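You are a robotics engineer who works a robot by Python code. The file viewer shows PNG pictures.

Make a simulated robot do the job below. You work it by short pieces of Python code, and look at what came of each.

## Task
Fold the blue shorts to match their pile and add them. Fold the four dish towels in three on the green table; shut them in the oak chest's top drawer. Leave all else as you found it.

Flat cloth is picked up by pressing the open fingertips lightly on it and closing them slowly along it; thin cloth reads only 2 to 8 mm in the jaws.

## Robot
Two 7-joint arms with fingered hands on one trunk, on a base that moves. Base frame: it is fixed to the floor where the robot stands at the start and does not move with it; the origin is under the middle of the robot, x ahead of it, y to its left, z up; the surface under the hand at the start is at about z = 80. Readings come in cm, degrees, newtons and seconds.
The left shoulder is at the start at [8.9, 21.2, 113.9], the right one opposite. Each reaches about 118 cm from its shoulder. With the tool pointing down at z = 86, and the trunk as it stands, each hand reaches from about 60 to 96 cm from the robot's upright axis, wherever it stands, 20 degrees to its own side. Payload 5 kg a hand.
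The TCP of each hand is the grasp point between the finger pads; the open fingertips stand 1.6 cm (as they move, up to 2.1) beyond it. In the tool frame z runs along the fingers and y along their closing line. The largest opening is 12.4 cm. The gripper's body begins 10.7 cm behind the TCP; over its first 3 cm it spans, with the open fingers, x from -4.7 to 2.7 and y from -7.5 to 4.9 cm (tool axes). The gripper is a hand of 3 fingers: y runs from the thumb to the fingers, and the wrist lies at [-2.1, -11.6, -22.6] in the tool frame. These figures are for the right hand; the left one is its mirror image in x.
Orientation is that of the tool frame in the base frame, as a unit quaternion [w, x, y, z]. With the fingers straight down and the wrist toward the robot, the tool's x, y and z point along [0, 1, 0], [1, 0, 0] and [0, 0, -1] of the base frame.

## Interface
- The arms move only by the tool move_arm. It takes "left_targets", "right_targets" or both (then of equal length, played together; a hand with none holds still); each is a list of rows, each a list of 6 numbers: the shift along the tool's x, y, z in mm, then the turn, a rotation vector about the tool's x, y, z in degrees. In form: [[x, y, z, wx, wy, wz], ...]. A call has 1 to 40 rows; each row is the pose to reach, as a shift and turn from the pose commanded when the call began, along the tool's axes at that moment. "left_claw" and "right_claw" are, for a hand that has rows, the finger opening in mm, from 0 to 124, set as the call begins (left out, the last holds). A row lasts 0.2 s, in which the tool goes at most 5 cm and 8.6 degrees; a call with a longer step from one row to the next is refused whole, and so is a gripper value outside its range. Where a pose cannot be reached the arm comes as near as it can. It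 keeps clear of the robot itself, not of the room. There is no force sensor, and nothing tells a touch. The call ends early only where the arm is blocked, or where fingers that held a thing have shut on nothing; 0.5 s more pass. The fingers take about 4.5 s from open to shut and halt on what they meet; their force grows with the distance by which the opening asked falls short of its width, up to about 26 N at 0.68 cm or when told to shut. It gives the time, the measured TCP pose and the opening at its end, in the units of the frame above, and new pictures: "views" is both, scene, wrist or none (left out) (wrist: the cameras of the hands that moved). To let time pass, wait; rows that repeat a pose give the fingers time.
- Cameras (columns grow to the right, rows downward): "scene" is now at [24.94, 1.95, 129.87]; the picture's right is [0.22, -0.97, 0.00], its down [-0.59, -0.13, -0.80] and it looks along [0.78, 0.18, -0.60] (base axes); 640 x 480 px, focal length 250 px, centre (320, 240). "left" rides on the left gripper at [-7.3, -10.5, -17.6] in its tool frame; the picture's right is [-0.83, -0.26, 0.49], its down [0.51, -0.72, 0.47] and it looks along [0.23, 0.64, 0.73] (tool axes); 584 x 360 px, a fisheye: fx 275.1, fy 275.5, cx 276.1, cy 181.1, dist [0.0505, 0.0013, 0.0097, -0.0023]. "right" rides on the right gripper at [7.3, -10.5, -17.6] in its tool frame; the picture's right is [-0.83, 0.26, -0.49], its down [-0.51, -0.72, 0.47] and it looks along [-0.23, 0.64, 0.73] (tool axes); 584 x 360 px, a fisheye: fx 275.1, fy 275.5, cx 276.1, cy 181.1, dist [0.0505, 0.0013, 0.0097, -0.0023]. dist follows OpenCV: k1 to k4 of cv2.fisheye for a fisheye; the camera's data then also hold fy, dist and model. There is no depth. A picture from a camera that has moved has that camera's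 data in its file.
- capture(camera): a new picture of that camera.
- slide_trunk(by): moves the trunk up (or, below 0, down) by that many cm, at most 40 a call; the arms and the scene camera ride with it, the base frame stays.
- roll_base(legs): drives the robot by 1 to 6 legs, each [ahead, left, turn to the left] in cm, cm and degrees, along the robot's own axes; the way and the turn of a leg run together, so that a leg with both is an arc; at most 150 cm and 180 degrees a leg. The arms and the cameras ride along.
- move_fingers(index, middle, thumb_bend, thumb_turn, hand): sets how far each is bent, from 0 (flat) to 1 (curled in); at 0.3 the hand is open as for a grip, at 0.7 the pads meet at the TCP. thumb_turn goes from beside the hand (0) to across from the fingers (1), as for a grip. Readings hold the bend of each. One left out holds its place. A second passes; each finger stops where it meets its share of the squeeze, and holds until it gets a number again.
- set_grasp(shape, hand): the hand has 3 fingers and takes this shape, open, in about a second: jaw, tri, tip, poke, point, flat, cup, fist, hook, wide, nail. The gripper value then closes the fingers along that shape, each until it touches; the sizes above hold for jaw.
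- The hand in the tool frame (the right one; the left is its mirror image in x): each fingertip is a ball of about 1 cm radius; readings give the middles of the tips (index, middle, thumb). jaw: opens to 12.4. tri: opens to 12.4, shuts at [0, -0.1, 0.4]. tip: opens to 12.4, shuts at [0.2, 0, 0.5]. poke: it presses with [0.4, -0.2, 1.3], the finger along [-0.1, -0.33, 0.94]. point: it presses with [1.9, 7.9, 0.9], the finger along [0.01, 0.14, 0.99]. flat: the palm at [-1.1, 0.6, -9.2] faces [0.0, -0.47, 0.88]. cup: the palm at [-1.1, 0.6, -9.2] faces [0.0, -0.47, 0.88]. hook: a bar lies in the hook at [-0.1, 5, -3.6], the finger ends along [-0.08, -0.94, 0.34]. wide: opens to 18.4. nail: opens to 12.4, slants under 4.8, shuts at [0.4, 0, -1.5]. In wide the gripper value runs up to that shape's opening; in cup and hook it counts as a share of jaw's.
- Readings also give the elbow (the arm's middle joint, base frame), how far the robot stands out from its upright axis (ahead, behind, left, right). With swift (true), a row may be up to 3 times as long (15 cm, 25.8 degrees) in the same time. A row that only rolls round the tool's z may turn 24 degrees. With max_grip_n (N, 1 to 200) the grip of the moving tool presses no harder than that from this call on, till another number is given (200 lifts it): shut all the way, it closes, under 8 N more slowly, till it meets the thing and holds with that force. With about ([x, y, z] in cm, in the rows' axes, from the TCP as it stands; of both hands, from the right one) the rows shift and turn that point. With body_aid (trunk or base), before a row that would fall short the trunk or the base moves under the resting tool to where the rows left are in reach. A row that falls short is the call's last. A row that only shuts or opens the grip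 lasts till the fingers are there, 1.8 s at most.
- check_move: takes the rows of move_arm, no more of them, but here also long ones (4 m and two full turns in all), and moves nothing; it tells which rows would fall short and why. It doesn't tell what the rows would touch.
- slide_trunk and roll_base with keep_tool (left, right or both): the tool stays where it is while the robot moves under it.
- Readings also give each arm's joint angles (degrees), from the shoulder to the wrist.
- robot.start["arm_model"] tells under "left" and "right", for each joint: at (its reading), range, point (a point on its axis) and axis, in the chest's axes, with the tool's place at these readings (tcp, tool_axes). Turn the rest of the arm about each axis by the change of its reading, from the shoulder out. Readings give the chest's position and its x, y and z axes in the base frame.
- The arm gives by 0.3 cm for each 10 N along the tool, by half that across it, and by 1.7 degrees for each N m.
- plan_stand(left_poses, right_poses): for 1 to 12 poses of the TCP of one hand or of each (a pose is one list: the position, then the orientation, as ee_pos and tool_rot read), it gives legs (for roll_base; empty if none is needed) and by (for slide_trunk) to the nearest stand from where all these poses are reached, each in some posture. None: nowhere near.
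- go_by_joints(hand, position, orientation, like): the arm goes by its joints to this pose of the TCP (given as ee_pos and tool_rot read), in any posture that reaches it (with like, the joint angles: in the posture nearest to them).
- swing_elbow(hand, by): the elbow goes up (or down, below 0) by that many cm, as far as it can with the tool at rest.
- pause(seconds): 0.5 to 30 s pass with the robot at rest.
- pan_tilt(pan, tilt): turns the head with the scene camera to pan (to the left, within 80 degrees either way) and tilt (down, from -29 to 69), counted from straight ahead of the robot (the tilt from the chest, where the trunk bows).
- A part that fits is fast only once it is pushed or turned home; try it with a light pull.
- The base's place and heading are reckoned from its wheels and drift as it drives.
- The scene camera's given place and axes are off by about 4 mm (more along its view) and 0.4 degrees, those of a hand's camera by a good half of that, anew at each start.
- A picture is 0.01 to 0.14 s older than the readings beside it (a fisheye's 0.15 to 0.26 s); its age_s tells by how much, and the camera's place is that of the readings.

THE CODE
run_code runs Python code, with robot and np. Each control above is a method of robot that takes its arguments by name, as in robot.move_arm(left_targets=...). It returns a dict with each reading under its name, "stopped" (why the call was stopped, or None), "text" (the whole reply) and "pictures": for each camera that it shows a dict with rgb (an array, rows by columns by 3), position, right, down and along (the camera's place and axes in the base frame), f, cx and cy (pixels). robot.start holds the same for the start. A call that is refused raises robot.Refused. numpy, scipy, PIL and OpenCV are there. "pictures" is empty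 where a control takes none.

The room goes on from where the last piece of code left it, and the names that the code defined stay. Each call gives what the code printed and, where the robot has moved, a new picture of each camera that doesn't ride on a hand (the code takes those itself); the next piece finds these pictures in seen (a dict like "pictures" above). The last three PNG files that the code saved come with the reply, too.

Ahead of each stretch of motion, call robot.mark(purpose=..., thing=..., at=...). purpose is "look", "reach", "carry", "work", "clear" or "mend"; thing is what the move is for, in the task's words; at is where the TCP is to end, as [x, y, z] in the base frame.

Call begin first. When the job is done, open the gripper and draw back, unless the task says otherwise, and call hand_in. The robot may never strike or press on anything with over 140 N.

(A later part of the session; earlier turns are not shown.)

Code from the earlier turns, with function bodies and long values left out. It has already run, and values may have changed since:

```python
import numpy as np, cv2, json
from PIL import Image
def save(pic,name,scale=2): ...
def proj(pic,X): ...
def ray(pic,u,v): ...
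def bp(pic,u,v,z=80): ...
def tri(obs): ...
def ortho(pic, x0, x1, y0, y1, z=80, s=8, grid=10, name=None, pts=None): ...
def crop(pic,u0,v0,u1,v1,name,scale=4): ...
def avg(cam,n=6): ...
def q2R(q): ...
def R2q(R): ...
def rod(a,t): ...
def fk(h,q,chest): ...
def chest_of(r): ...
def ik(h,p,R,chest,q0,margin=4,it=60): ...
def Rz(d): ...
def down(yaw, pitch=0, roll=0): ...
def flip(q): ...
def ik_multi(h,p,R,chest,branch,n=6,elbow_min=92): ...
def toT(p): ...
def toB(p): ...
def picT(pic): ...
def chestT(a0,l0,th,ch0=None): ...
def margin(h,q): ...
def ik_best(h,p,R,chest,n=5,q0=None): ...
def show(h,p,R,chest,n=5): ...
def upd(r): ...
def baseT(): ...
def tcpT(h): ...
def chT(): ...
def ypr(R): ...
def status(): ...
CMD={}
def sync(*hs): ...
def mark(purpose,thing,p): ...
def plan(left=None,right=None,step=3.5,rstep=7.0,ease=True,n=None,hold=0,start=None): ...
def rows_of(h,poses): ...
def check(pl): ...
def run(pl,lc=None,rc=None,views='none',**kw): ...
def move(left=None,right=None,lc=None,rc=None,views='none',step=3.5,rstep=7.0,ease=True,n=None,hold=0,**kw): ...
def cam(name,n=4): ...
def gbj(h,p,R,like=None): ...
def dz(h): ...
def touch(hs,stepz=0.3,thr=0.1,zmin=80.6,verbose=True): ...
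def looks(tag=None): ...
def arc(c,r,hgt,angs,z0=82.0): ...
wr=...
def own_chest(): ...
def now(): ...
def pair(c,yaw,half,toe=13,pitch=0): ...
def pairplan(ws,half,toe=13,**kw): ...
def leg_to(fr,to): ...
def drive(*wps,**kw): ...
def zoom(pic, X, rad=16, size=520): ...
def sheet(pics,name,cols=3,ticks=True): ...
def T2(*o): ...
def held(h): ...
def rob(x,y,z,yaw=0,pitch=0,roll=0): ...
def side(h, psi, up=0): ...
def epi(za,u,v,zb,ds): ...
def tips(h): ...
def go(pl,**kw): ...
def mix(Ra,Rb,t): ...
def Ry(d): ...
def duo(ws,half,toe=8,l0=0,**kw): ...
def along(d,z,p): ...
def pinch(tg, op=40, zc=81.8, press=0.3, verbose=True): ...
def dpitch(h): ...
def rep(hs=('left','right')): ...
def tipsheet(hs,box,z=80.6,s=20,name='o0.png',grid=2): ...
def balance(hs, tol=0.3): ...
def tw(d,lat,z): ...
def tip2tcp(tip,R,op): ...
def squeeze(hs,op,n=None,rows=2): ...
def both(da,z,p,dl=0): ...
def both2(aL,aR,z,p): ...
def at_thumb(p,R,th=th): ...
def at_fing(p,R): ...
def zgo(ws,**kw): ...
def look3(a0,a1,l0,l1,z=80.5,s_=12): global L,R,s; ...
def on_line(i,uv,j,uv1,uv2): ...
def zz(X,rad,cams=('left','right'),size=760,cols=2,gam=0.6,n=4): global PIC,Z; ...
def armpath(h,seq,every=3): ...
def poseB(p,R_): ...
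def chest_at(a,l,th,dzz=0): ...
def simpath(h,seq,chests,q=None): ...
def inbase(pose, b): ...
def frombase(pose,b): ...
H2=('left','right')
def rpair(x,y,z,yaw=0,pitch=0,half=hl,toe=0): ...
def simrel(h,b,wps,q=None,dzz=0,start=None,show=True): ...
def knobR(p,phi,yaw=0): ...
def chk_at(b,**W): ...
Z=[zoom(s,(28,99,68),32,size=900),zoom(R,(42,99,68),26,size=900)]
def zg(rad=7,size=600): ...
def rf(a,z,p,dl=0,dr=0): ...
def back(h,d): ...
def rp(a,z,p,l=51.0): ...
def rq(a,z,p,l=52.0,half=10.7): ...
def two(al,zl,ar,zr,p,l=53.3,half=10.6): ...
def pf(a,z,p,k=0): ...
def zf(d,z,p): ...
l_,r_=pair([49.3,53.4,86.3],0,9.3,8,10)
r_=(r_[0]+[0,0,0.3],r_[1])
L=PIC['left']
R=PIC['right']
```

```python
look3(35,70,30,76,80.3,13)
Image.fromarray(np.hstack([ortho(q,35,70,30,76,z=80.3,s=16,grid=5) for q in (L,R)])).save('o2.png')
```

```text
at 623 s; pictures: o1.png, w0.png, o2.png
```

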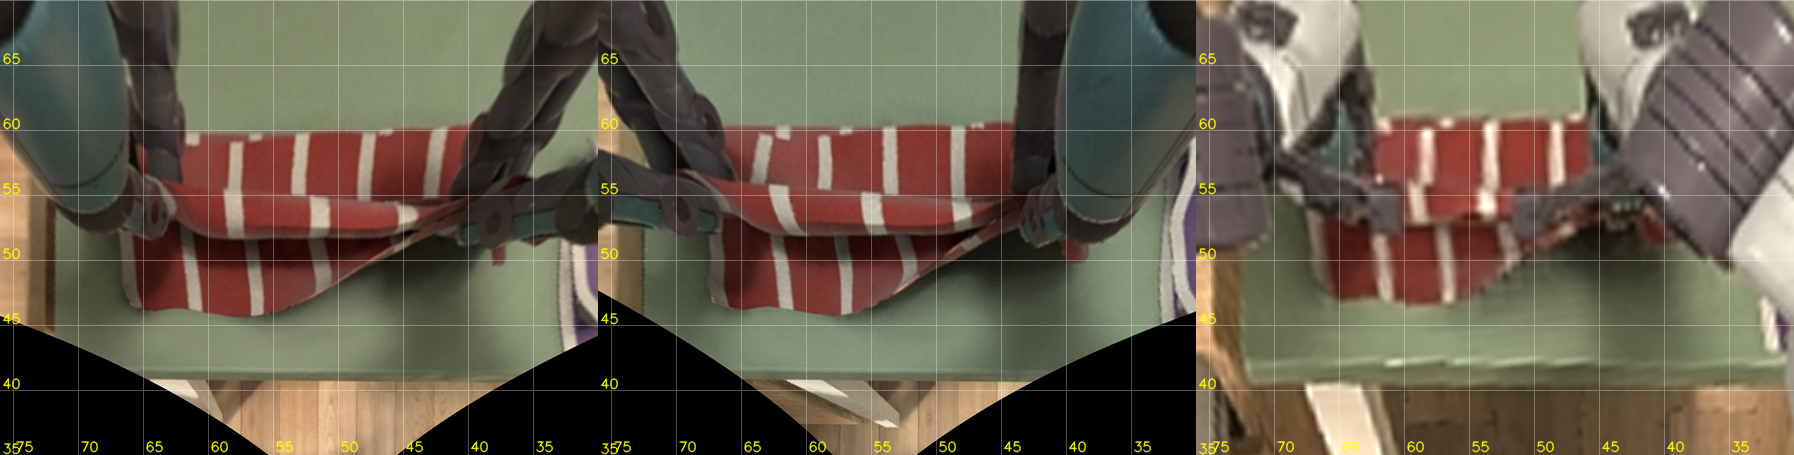

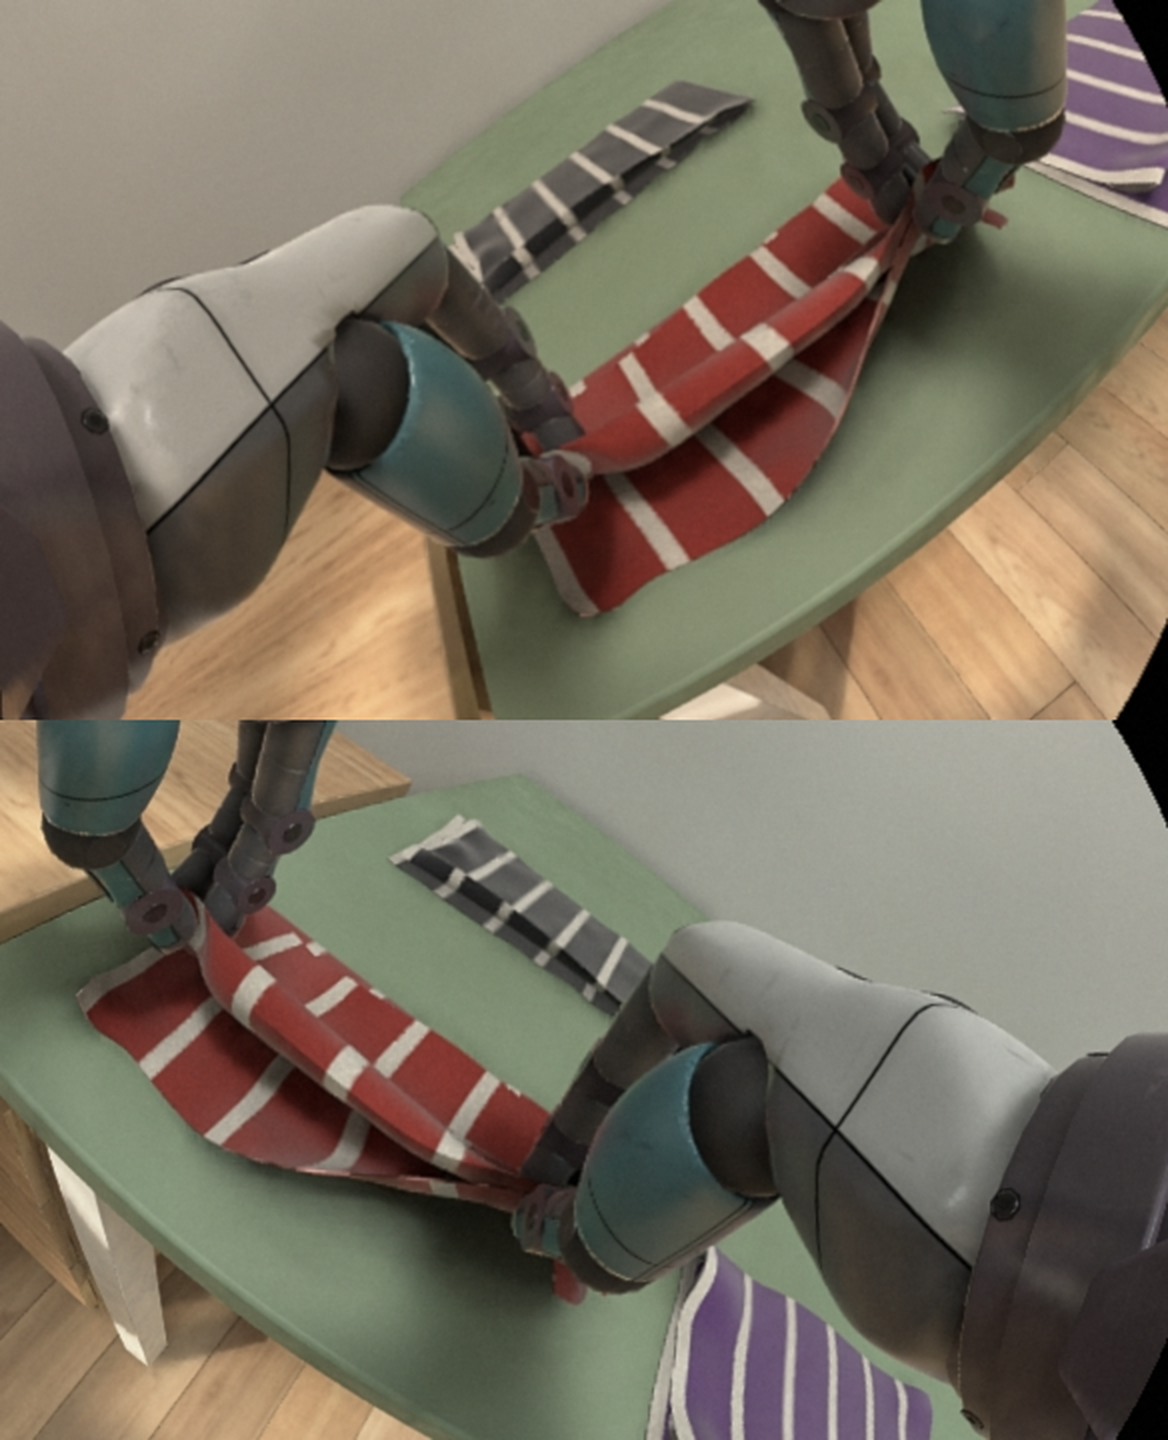

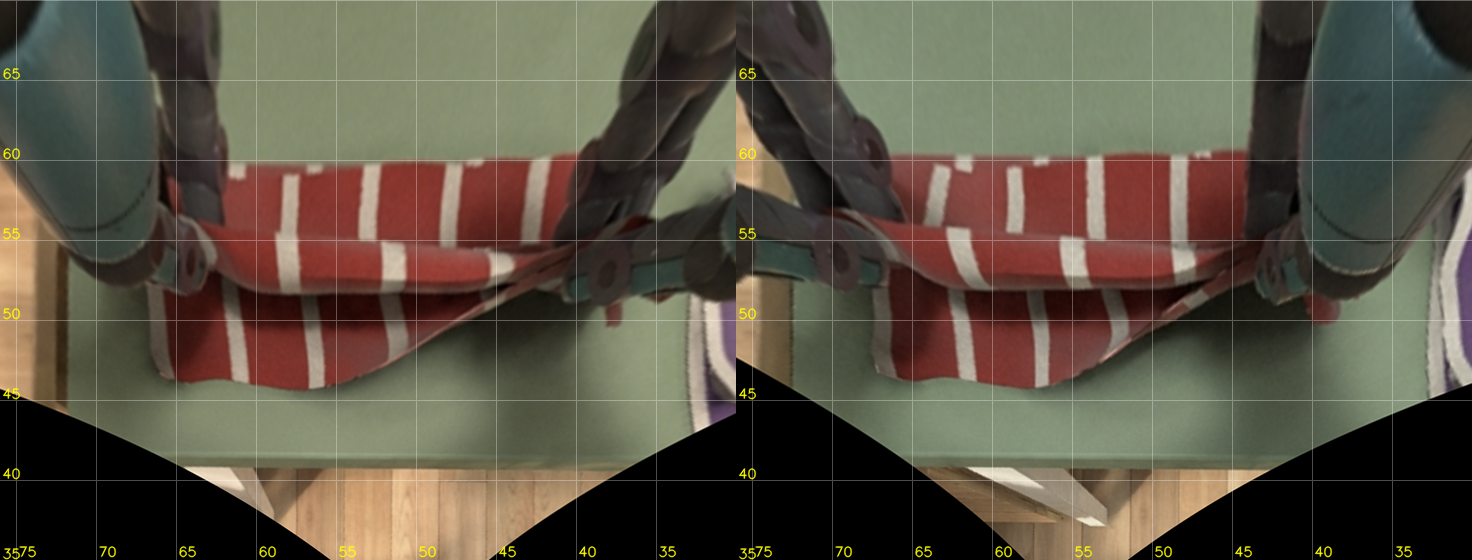

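```python
mark('mend','red dish towel',[42.7,53.4,81.4])
def pr2(a,zl,zr,p,l=53.4,half=9.3,yaw=0):
    l_,r_=pair([a,l,zl],yaw,half,8,p); return l_,(r_[0]+[0,0,zr-zl],r_[1])
W=[pr2(50.6,83.2,83.6,16),pr2(50.7,81.3,81.9,20)]
ok=go(plan(left=[w[0] for w in W],right=[w[1] for w in W],step=1.8))
rep(); print(np.round(tips('left'),2))
W=[pr2(42.8,81.3,81.9,20)]
ok=ok and go(plan(left=[w[0] for w in W],right=[w[1] for w in W],step=1.5))
rep(); print(np.round(tips('left'),2)); print(held('left'),held('right'))
zg(9)
L=PIC['left'];R=PIC['right']
Image.fromarray(np.hstack([ortho(q,30,65,30,76,z=80.3,s=16,grid=5) for q in (L,R)])).save('o2.png')
```

```text
dev left [ 0.   -0.04  0.52]
  dev right [-0.02  0.01  0.34]
    left z 81.82 dz 0.52 dpitch 0.38 w 0.35 tips y,z [(1.08, 0.56), (1.05, 0.4), (-0.93, 0.21)]
    right z 82.24 dz 0.34 dpitch 0.11 w 0.18 tips y,z [(0.87, 0.49), (0.58, 0.42), (-1.12, 0.16)]
[[51.78 61.69 81.67]
 [52.03 64.02 81.81]
 [49.9  62.69 81.3 ]]
  dev left [ 0.14 -0.09  0.52]
  dev right [ 0.09 -0.05  0.3 ]
    left z 81.82 dz 0.52 dpitch 0.57 w 0.35 tips y,z [(1.08, 0.56), (1.03, 0.51), (-0.76, 0.14)]
    right z 82.20 dz 0.30 dpitch 0.30 w 0.16 tips y,z [(0.87, 0.49), (0.71, 0.4), (-1.12, 0.16)]
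[[44.02 61.63 81.68]
 [44.28 63.87 81.7 ]
 [42.26 62.51 81.42]]
1.82 1.91
at 627 s; pictures: scene, z.png, o2.png
```

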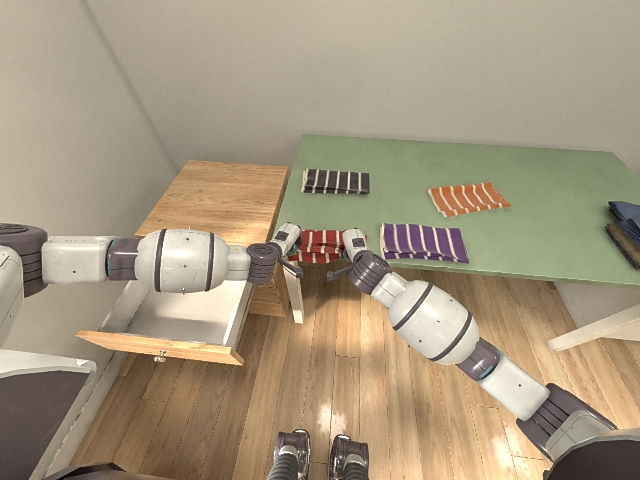

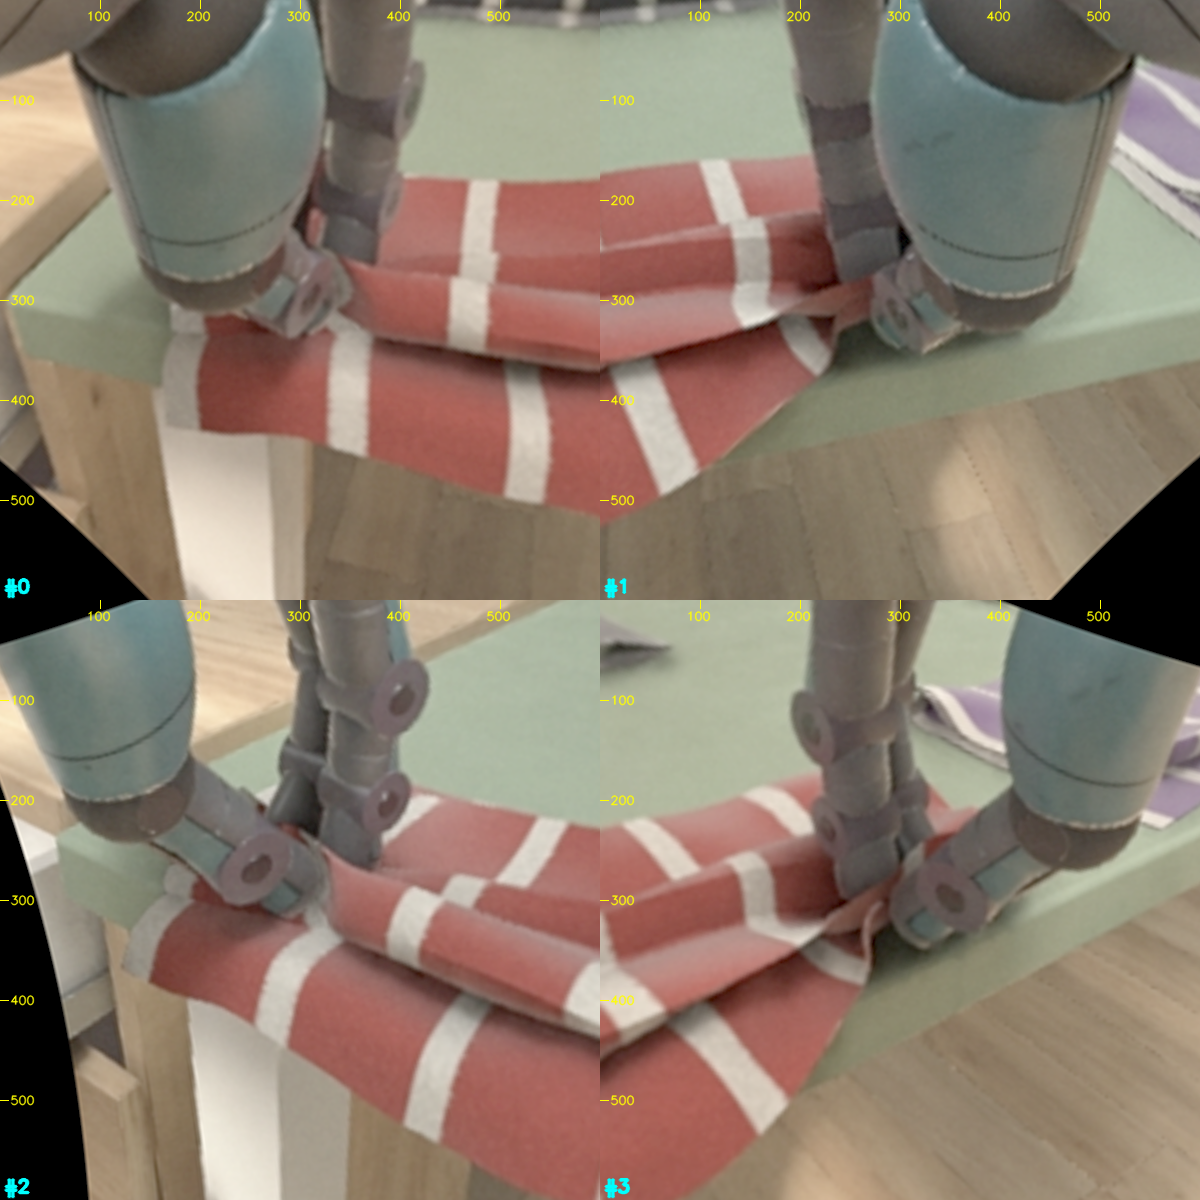

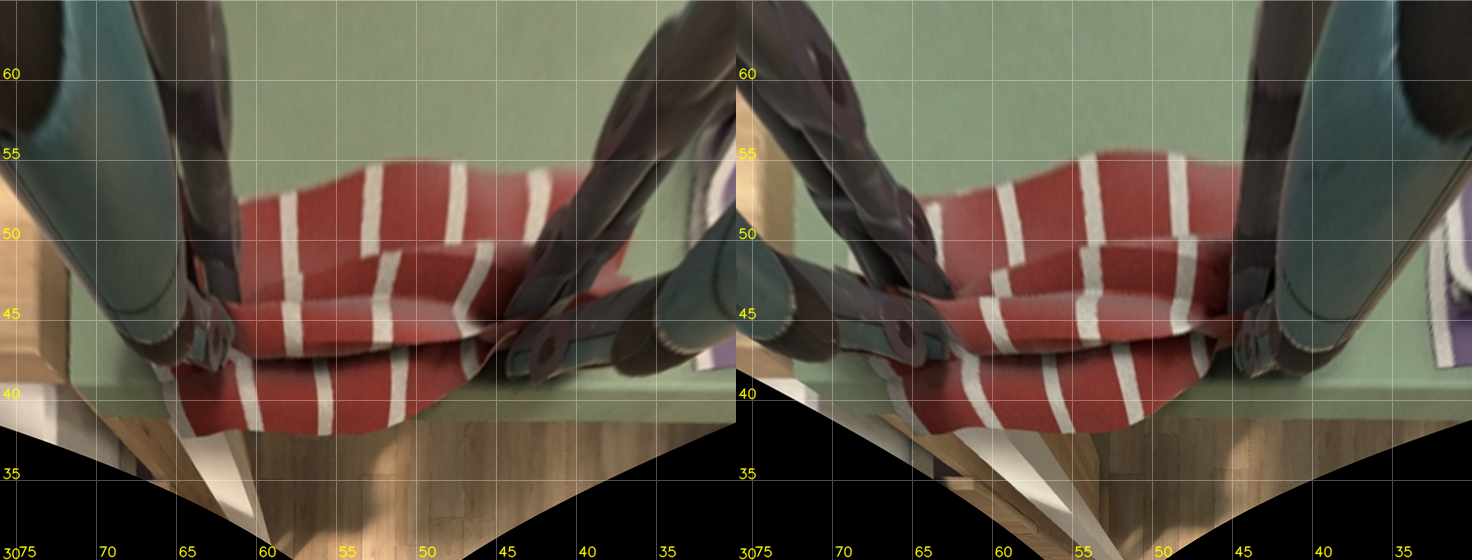

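```python
T2((0,348,453),(2,268,438)); T2((0,527,500),(2,422,535)); T2((0,165,425),(2,124,372)); T2((0,350,340),(2,318,335))
T2((0,470,283),(2,420,292)); T2((0,470,347),(2,405,360))
zz([40.5,63,79.8],6,cams=('left','right','scene'),size=600,cols=3)
```

```text
[38.3 60.  80. ] [[0.3, -1.9], [-0.9, 1.7]]
[38.6 55.5 79.4] [[0.1, -0.8], [-0.4, 0.8]]
[37.7 64.7 80.2] [[0.3, -1.3], [-0.6, 1.1]]
[41.3 60.7 81.2] [[0.5, -3.4], [-1.4, 3.2]]
[41.5 57.8 83.7] [[0.8, -4.8], [-1.8, 4.6]]
[40.6 57.5 82.3] [[0.4, -2.9], [-1.2, 2.8]]
at 627 s; pictures: z.png
```

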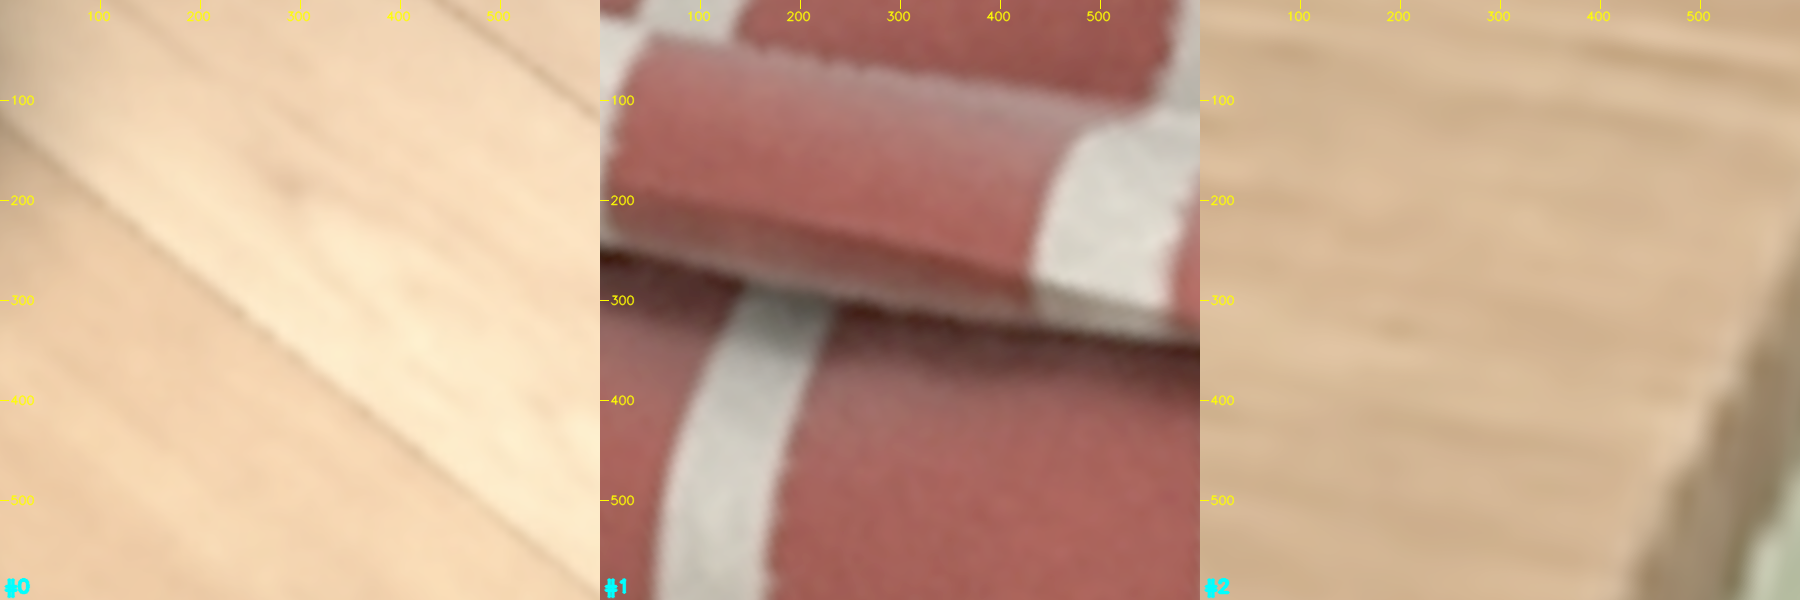

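```python
def span(c): return float(np.interp(c,[0,16,53,124],[2.0,2.4,7.35,14.3]))
def fpose(F,c,yaw,p,zf_=0.47):
    R_=down(yaw,p); return (np.array(F,float)-R_@np.array([0,span(c)/2,zf_]),R_)
def thumb_of(ps,c): return ps[0]+ps[1]@np.array([0,-span(c)/2,0.4])
p_,R_=CMD['left']; F=p_+R_@np.array([0,1.05,0.5]); print(F)
FL=np.array([F[0],62.2,81.45])
cs=[9,15,20,26,31,37,42,48,53,59,62,62,62,62,62,62]
ps=[15,8,2,-2,-4,-4,-4,-3,-2,1,6,13,20,27,32,34]
rows=[fpose(FL+[0,(F[1]-FL[1])*max(0,1-(i+1)/4),0],c,-8,p) for i,(c,p) in enumerate(zip(cs,ps))]
for r_,c in zip(rows,cs): print(c,np.round(r_[0],2),np.round(thumb_of(r_,c),2))
pl={'left':rows}
print(check(pl)[:300])
```

```text
[43.94642079 62.53888107 81.18927484]
9 [42.76 62.62 81.62] [41.8  62.76 80.94]
15 [42.72 62.54 81.75] [41.61 62.7  81.19]
20 [42.48 62.49 81.87] [41.04 62.69 81.42]
26 [42.11 62.46 81.98] [40.25 62.72 81.65]
31 [41.8  62.5  82.07] [39.6  62.81 81.83]
37 [41.41 62.56 82.1 ] [38.81 62.92 81.88]
42 [41.08 62.6  82.12] [38.14 63.02 81.93]
48 [40.67 62.66 82.09] [37.34 63.13 81.87]
53 [40.33 62.71 82.05] [36.67 63.22 81.78]
59 [40.01 62.75 81.85] [36.09 63.3  81.38]
62 [39.84 62.78 81.49] [35.83 63.34 80.66]
62 [39.87 62.77 80.98] [35.99 63.32 79.67]
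62 [39.96 62.76 80.48] [36.26 63.28 78.7 ]
62 [40.1  62.74 80.  ] [36.65 63.23 77.78]
62 [40.24 62.72 79.67] [37.   63.18 77.15]
62 [40.31 62.71 79.54] [37.15 63.16 76.91]
every row is in reach
left fingertips at the last pose, as now bent (base frame): [[23.7, 70.4, 79.8], [23.3, 72.8, 79.7], [21.9, 71.0, 79.0]]
at 627 s; pictures: scene
```

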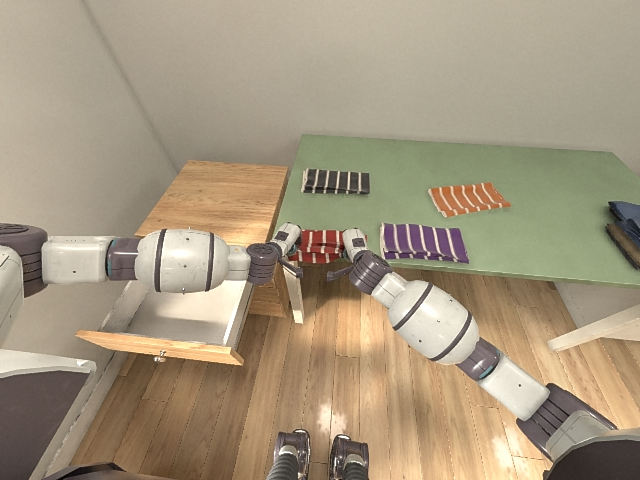

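```python
mark('mend','red dish towel',rows[-1][0])
ok=go(pl,lc=62)
rep(); print(np.round(tips('left'),2))
zz(np.array([40.,62.5,80.3]),8,cams=('left','right'),size=800)
```

```text
left z 79.59 dz 0.05 dpitch -0.00 w 6.29 tips y,z [(4.1, 0.54), (4.12, 0.44), (-4.21, 0.38)]
    right z 82.20 dz 0.30 dpitch 0.19 w 0.16 tips y,z [(0.87, 0.49), (0.71, 0.4), (-1.12, 0.16)]
[[43.99 61.34 81.44]
 [44.3  63.75 81.52]
 [37.21 63.2  76.92]]
at 631 s; pictures: scene, z.png
```

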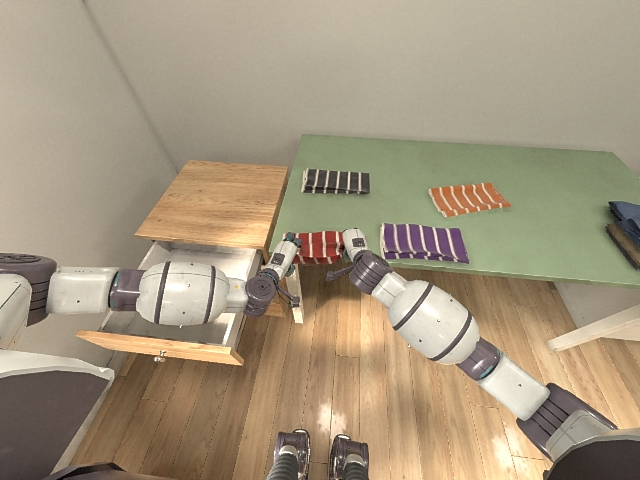

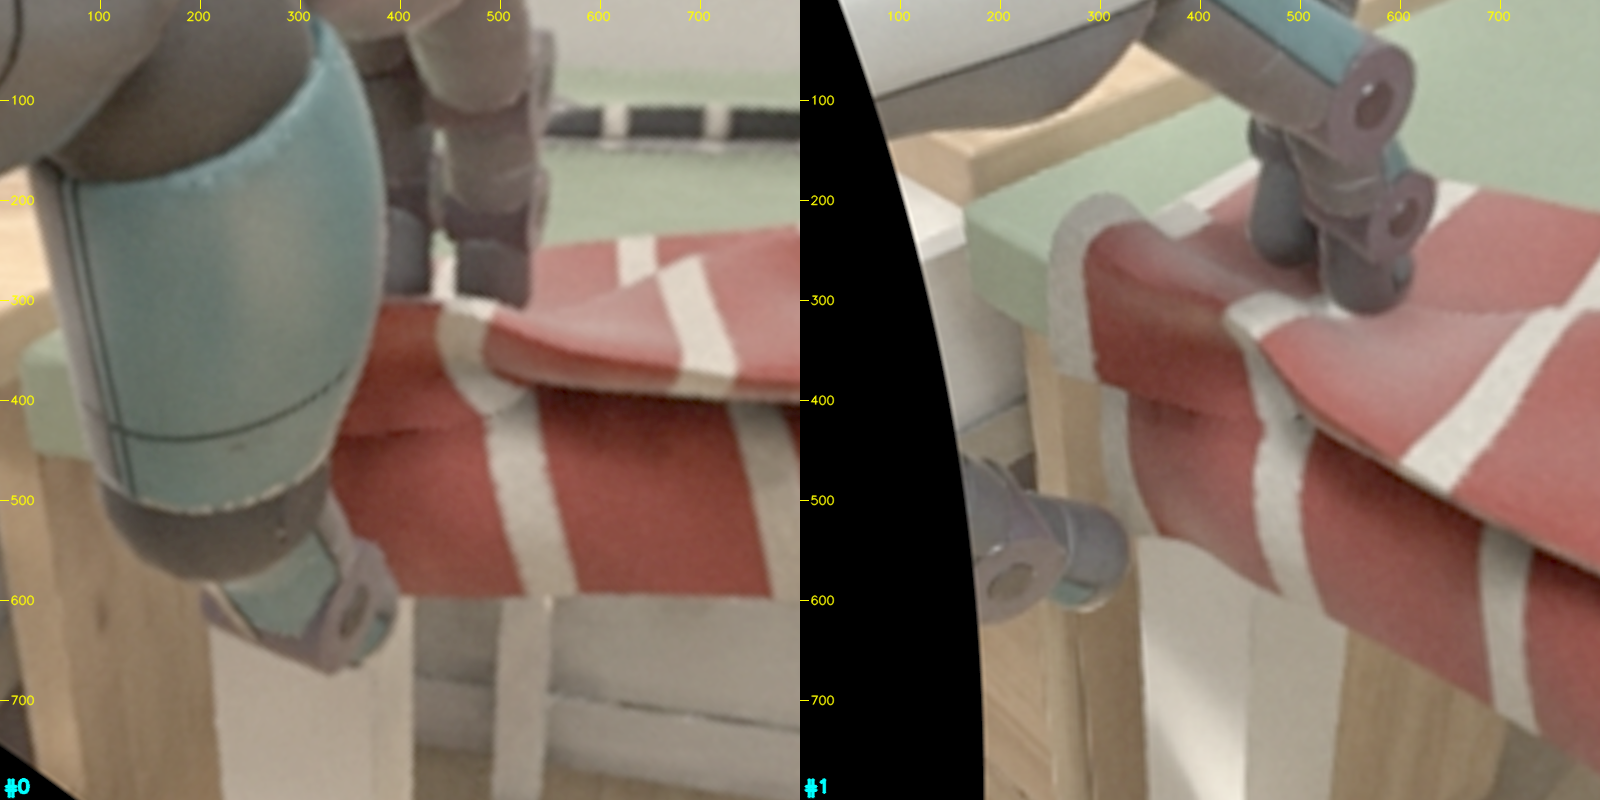

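```python
T2((0,552,596),(1,505,607)); T2((0,795,598),(1,722,722)); T2((0,495,412),(1,480,418)); T2((0,465,305),(1,445,305)); T2((0,710,390),(1,625,478))
def ray_at(i,u,v,axis,val):
    q=Z[i]; X=bp(q,u,v,80.) ; o=np.array(q['position']); d=np.array(X)-o; return np.round(o+d*(val-o[axis])/d[axis],1)
import inspect; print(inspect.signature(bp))
print(ray_at(1,340,532,0,40.0),ray_at(1,340,532,0,39.0),ray_at(1,258,370,0,39.5))
print(ray_at(0,35,452,0,40.7),ray_at(0,30,365,0,40.7))
```

```text
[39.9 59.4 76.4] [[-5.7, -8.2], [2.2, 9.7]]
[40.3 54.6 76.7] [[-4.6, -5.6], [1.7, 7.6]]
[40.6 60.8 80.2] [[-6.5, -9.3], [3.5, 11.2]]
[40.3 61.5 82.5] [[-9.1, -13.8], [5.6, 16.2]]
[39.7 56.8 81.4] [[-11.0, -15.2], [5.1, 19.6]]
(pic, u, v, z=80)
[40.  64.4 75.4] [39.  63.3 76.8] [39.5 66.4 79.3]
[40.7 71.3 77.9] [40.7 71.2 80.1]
at 631 s; pictures: none, as the robot has not moved
```

```python
FL=np.array([43.95,62.2,81.15])
cs=[56.5,51,45.5,40,35,35]; ps=[33,32,31,30.5,30,30]
rows=[fpose(FL,c,-8,p) for c,p in zip(cs,ps)]
print([np.round(thumb_of(r_,c)[[0,2]],2) for r_,c in zip(rows,cs)])
mark('mend','red dish towel',rows[-1][0])
ok=go({'left':rows},lc=35)
rep(); print(np.round(tips('left'),2))
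zz(np.array([40.5,62.5,80.3]),6.5,cams=('left','right'),size=800)
```

```text
[array([37.52, 77.02]), array([37.97, 77.46]), array([38.53, 77.94]), array([39.13, 78.36]), array([39.68, 78.74]), array([39.68, 78.74])]
  dev left [-0.06 -0.01  0.27]
    left z 80.59 dz 0.27 dpitch 0.31 w 2.49 tips y,z [(1.71, 0.35), (2.11, 0.42), (-1.82, 0.2)]
    right z 82.21 dz 0.31 dpitch 0.19 w 0.16 tips y,z [(0.87, 0.49), (0.71, 0.4), (-1.12, 0.16)]
[[43.06 61.46 81.15]
 [43.79 63.83 81.29]
 [40.08 62.68 79.5 ]]
at 633 s; pictures: scene, z.png
```

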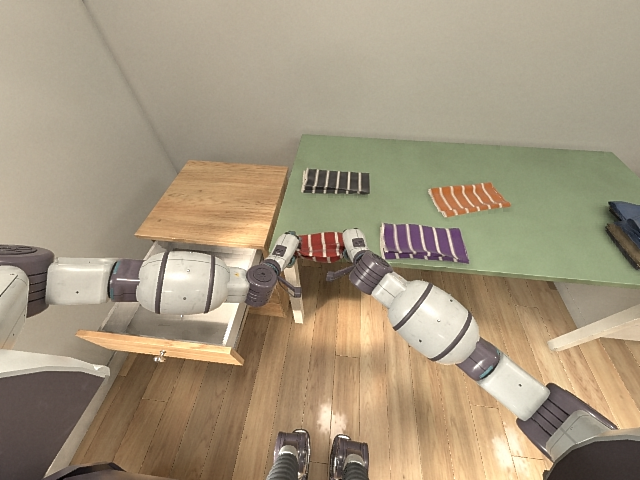

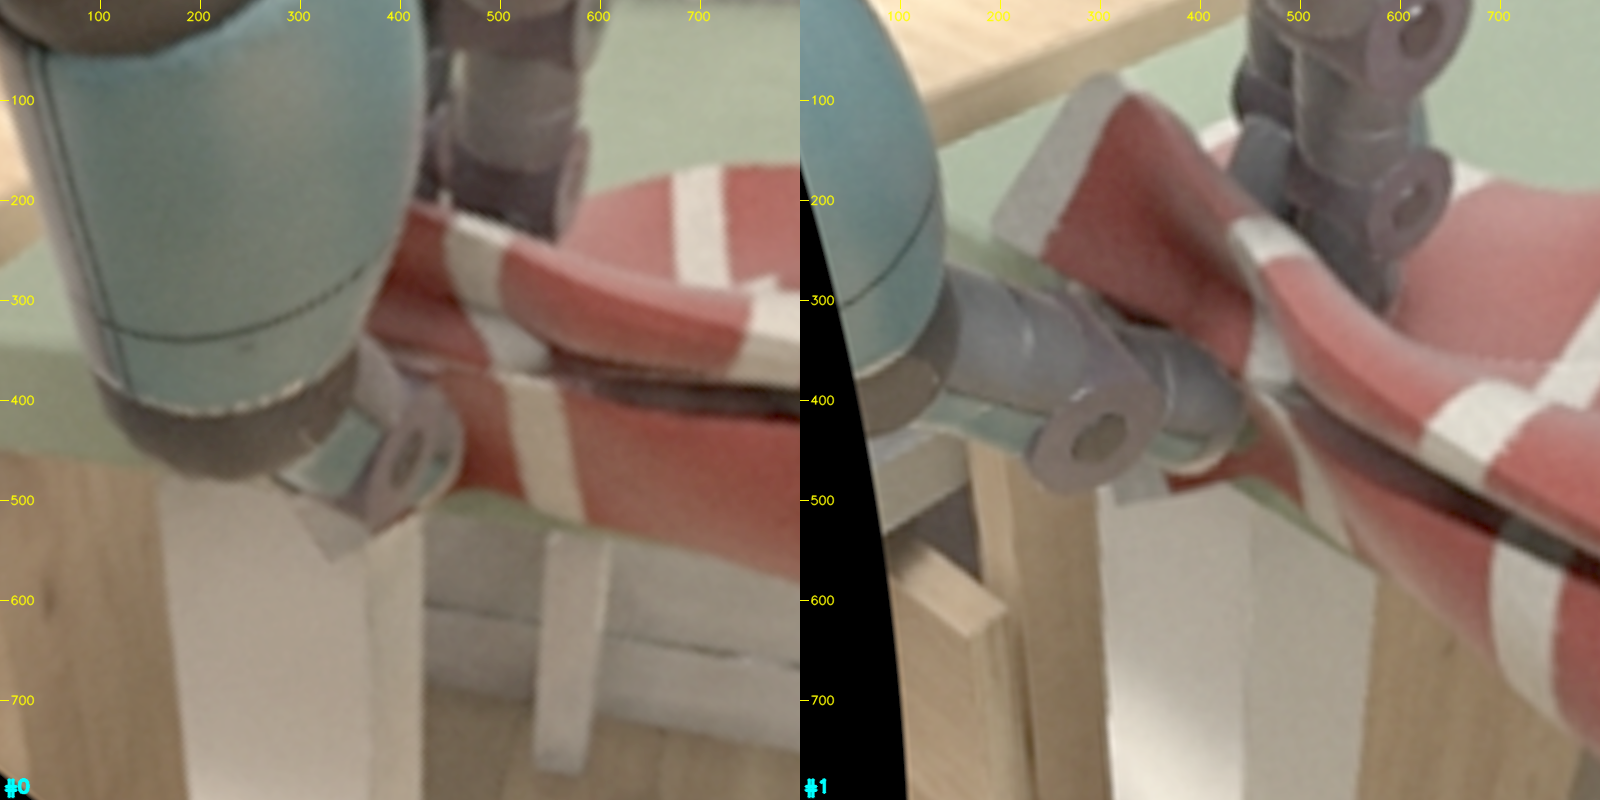

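```python
l0=CMD['left'][0][1]; print(CMD['left'][0])
rows=[(np.array([a,l0-0.14*(a-41.6),z]),down(-8,p)) for a,z,p in [(41.65,80.6,24),(41.8,80.95,17),(42.1,81.25,11),(42.5,81.35,7),(42.9,81.35,6)]]
mark('mend','red dish towel',rows[-1][0])
ok=go({'left':rows},lc=12,max_grip_n=8)
rep(); print(np.round(tips('left'),2))
squeeze(['left'],0,200); rep(); print(held('left'),held('right'))
zg(7)
```

```text
[41.59821042 62.53052247 80.32155897]
  dev left [-0.04 -0.02  0.28]
    left z 81.63 dz 0.28 dpitch 0.40 w 1.48 tips y,z [(1.2, 0.43), (1.49, 0.38), (-1.57, 0.24)]
    right z 82.21 dz 0.31 dpitch 0.19 w 0.16 tips y,z [(0.87, 0.49), (0.71, 0.4), (-1.12, 0.16)]
[[43.98 61.4  81.34]
 [44.59 63.68 81.41]
 [41.32 62.44 81.22]]
  dev left [ 0.18 -0.06  0.31]
    left z 81.66 dz 0.31 dpitch 0.31 w 1.10 tips y,z [(1.14, 0.41), (1.35, 0.39), (-1.25, 0.21)]
    right z 82.21 dz 0.31 dpitch 0.19 w 0.16 tips y,z [(0.87, 0.49), (0.71, 0.4), (-1.12, 0.16)]
2.5 1.91
at 635 s; pictures: scene, z.png
```

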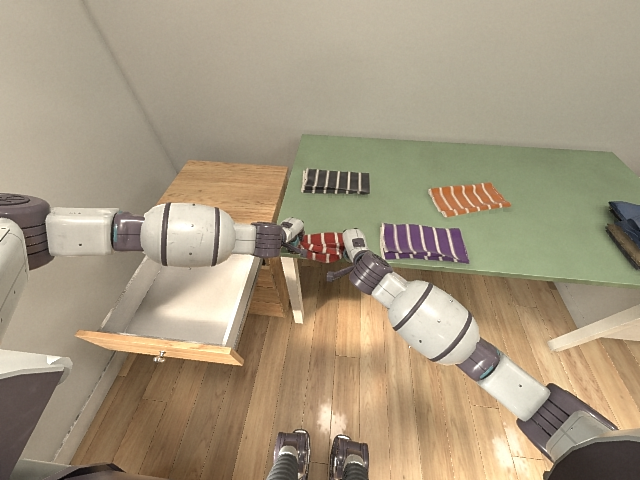

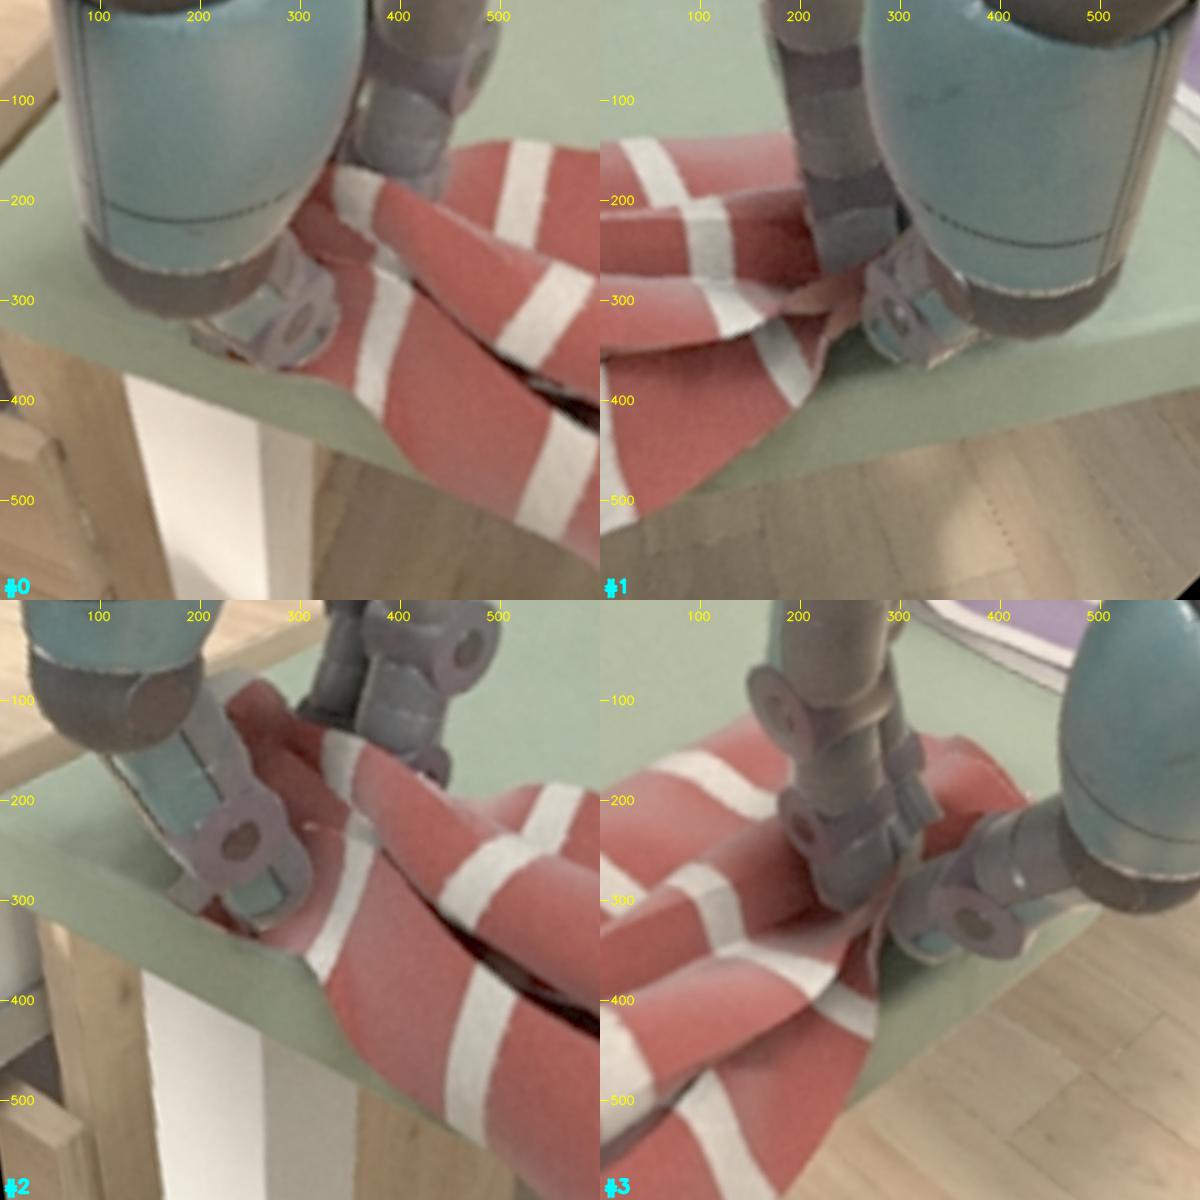

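```python
mark('carry','red dish towel',[45,53.2,87])
W=[pr2(44.8,86.8,87.1,10,l=53.2,half=9.3)]
ok=go(plan(left=[w[0] for w in W],right=[w[1] for w in W],step=1.6))
print(held('left'),held('right'))
zg(9)
L=PIC['left'];R=PIC['right']; wr(L,R,'w0.png')
```

```text
2.26 1.85
at 637 s; pictures: scene, z.png, w0.png
```

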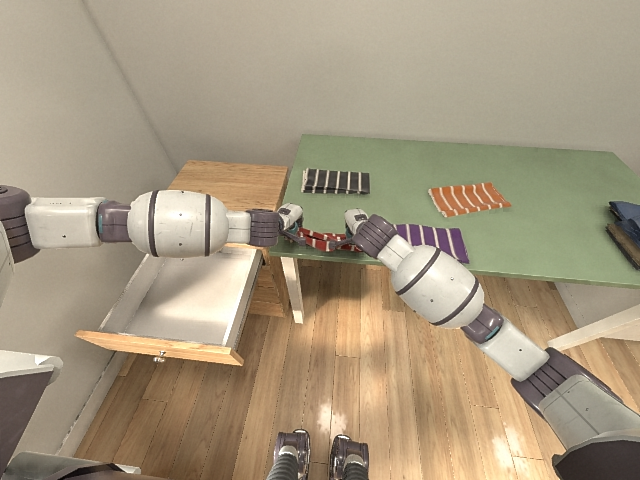

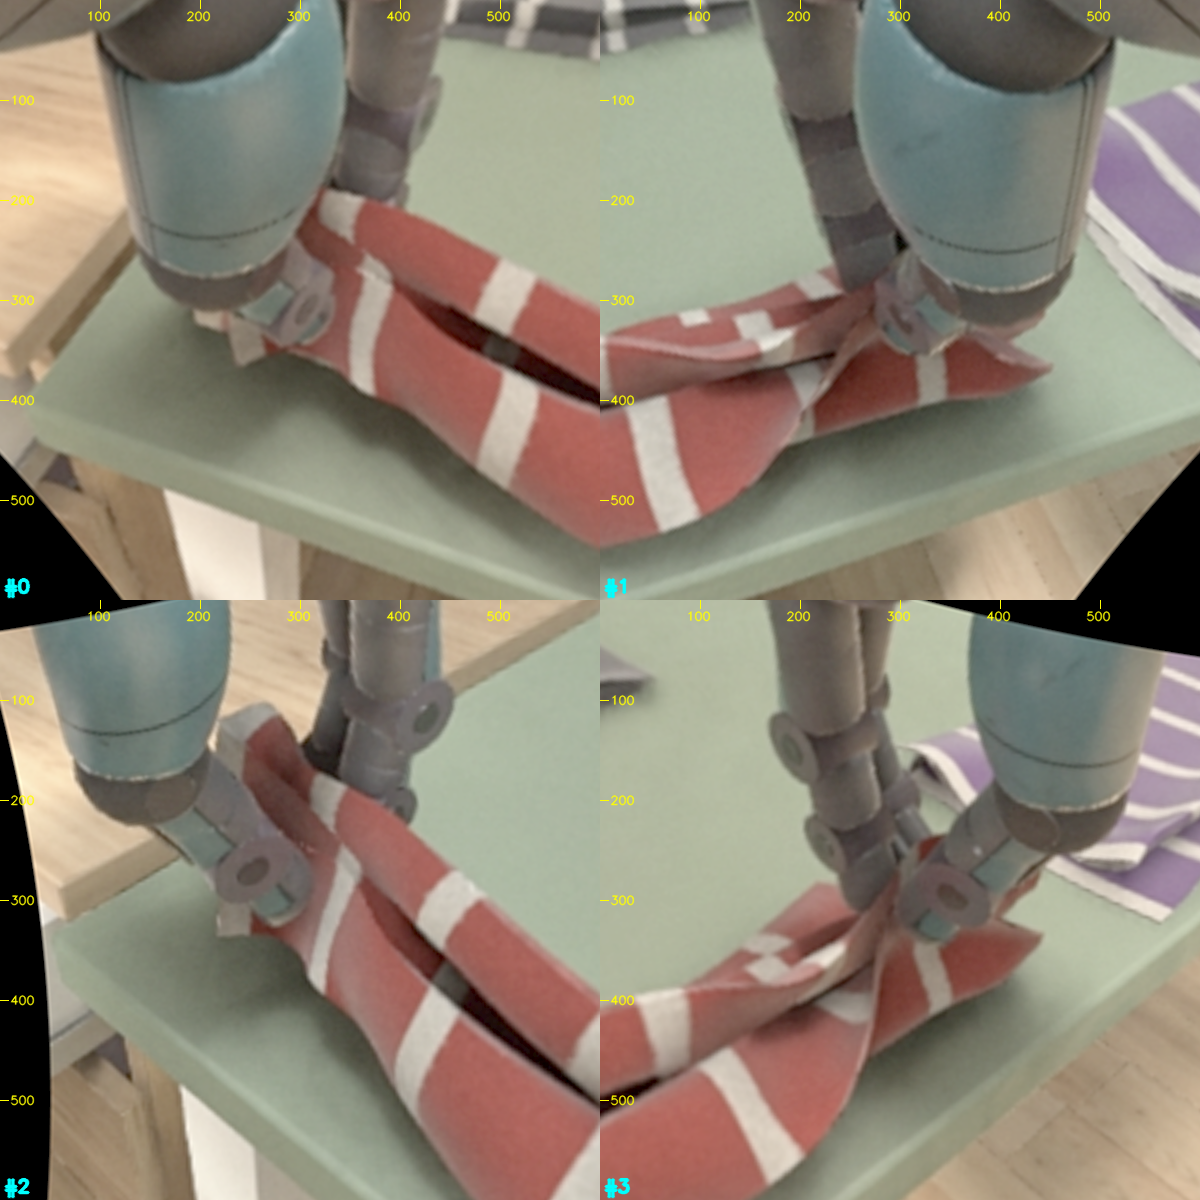

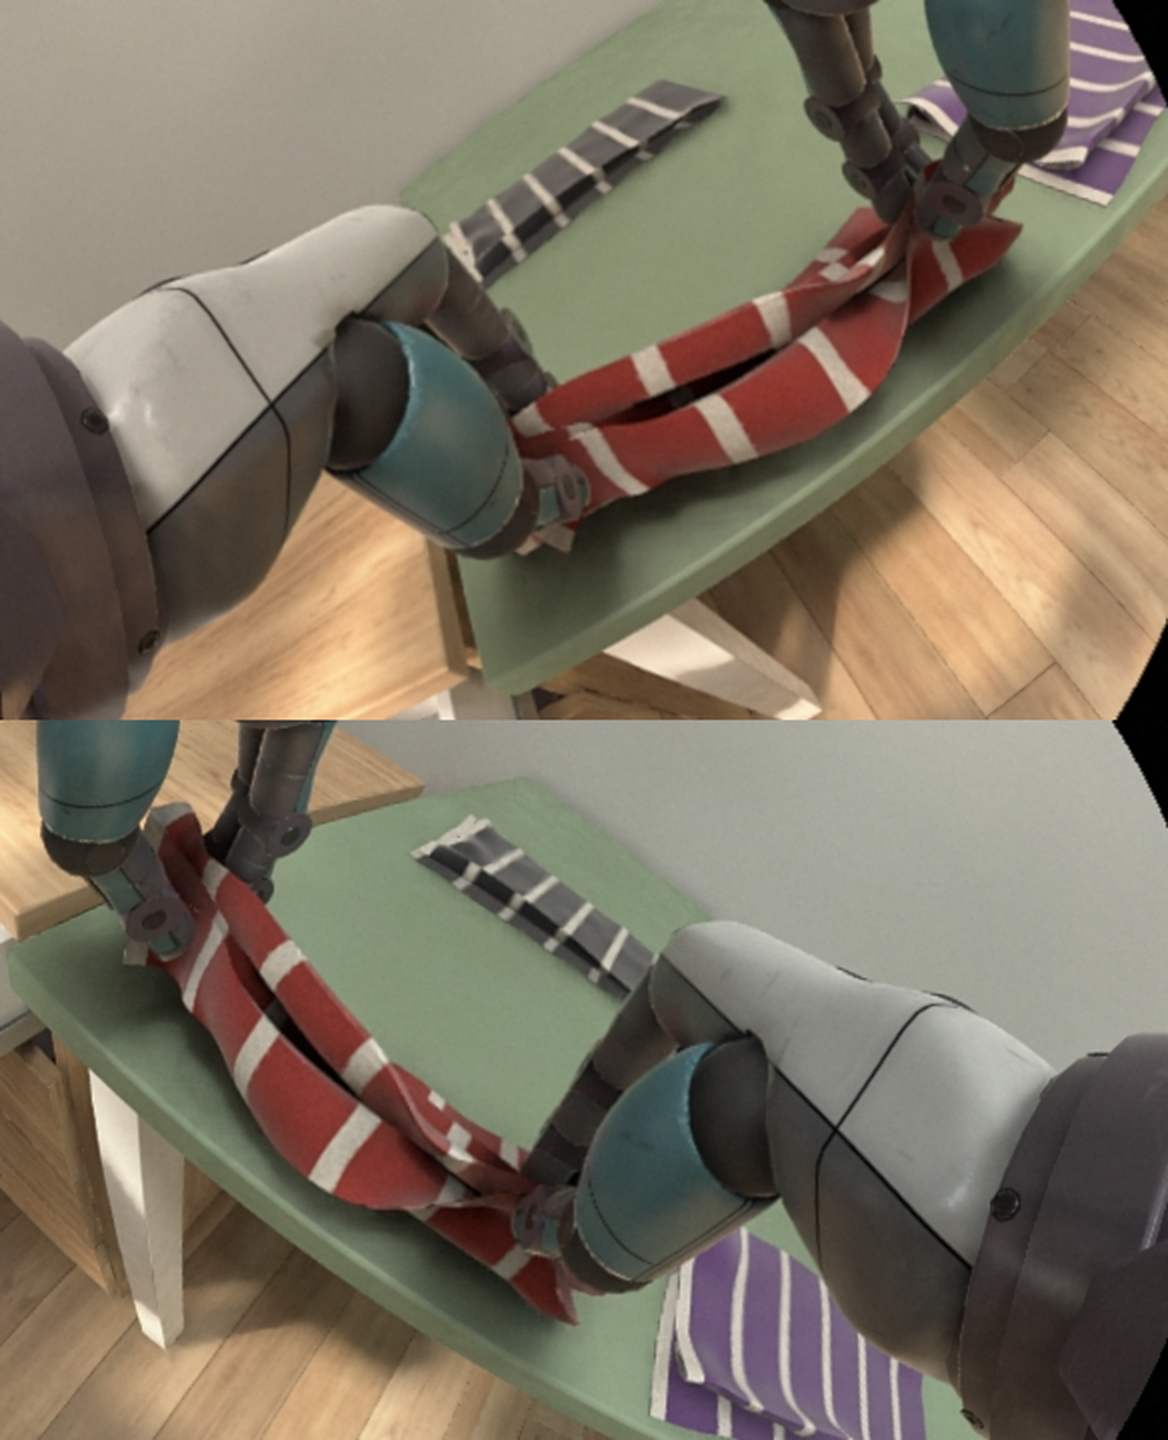

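```python
mark('carry','red dish towel',[26.8,107,66.2])
W=[pr2(46.5,97,97.3,8,l=53.2,half=9.7)]
ok=go(plan(left=[w[0] for w in W],right=[w[1] for w in W],step=3))
print(held('left'),held('right'))
def dp(l,z,p,a=26.8,half=9.7,yaw=90,dzr=0.25):
    l_,r_=pair([a,l,z],yaw,half,8,p); return l_,(r_[0]+[0,0,dzr],r_[1])
Wd=[dp(112,90,8),dp(115.5,78,8),dp(112,71,10),dp(106.5,66,10),dp(103.5,66,0)]
for b in [(10,42,75),(12,44,80),(8,42,72)]:
    cur=[frombase(inbase(CMD[h],baseT()),b) for h in H2]
    print(b,np.round(cur[0][0],1),chk_at(b,left=[w[0] for w in Wd],right=[w[1] for w in Wd]))
status()
s=cam('scene',4); L=cam('left',3); R=cam('right',3); wr(L,R,'w0.png')
```

```text
2.21 1.85
(10, 42, 75) [ 12.4 108.6  97. ] (12, 'every row is in reach')
(12, 44, 80) [  8.6 110.6  97. ] (12, 'every row is in reach')
(8, 42, 72) [ 13.9 108.4  97. ] (12, 'every row is in reach')
t 639.7 base [-18.5, 48.1, -0.1] chest [-19.6, 48.1, 137.5] bow 8.9 travel [-55.5, 0.8] stopped None
   left [46.59, 62.94, 97.05] [-8.0, 8.1, -0.2] w 0.53 q [86, 53, -100, 118, 28, -59, 78] elbow [13, 105, 129]
  right [46.49, 43.52, 97.36] [7.5, 8.3, -0.1] w 0.04 q [42, 29, -46, 116, 14, -82, 46] elbow [8, 6, 103]
at 640 s; pictures: scene, w0.png
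```

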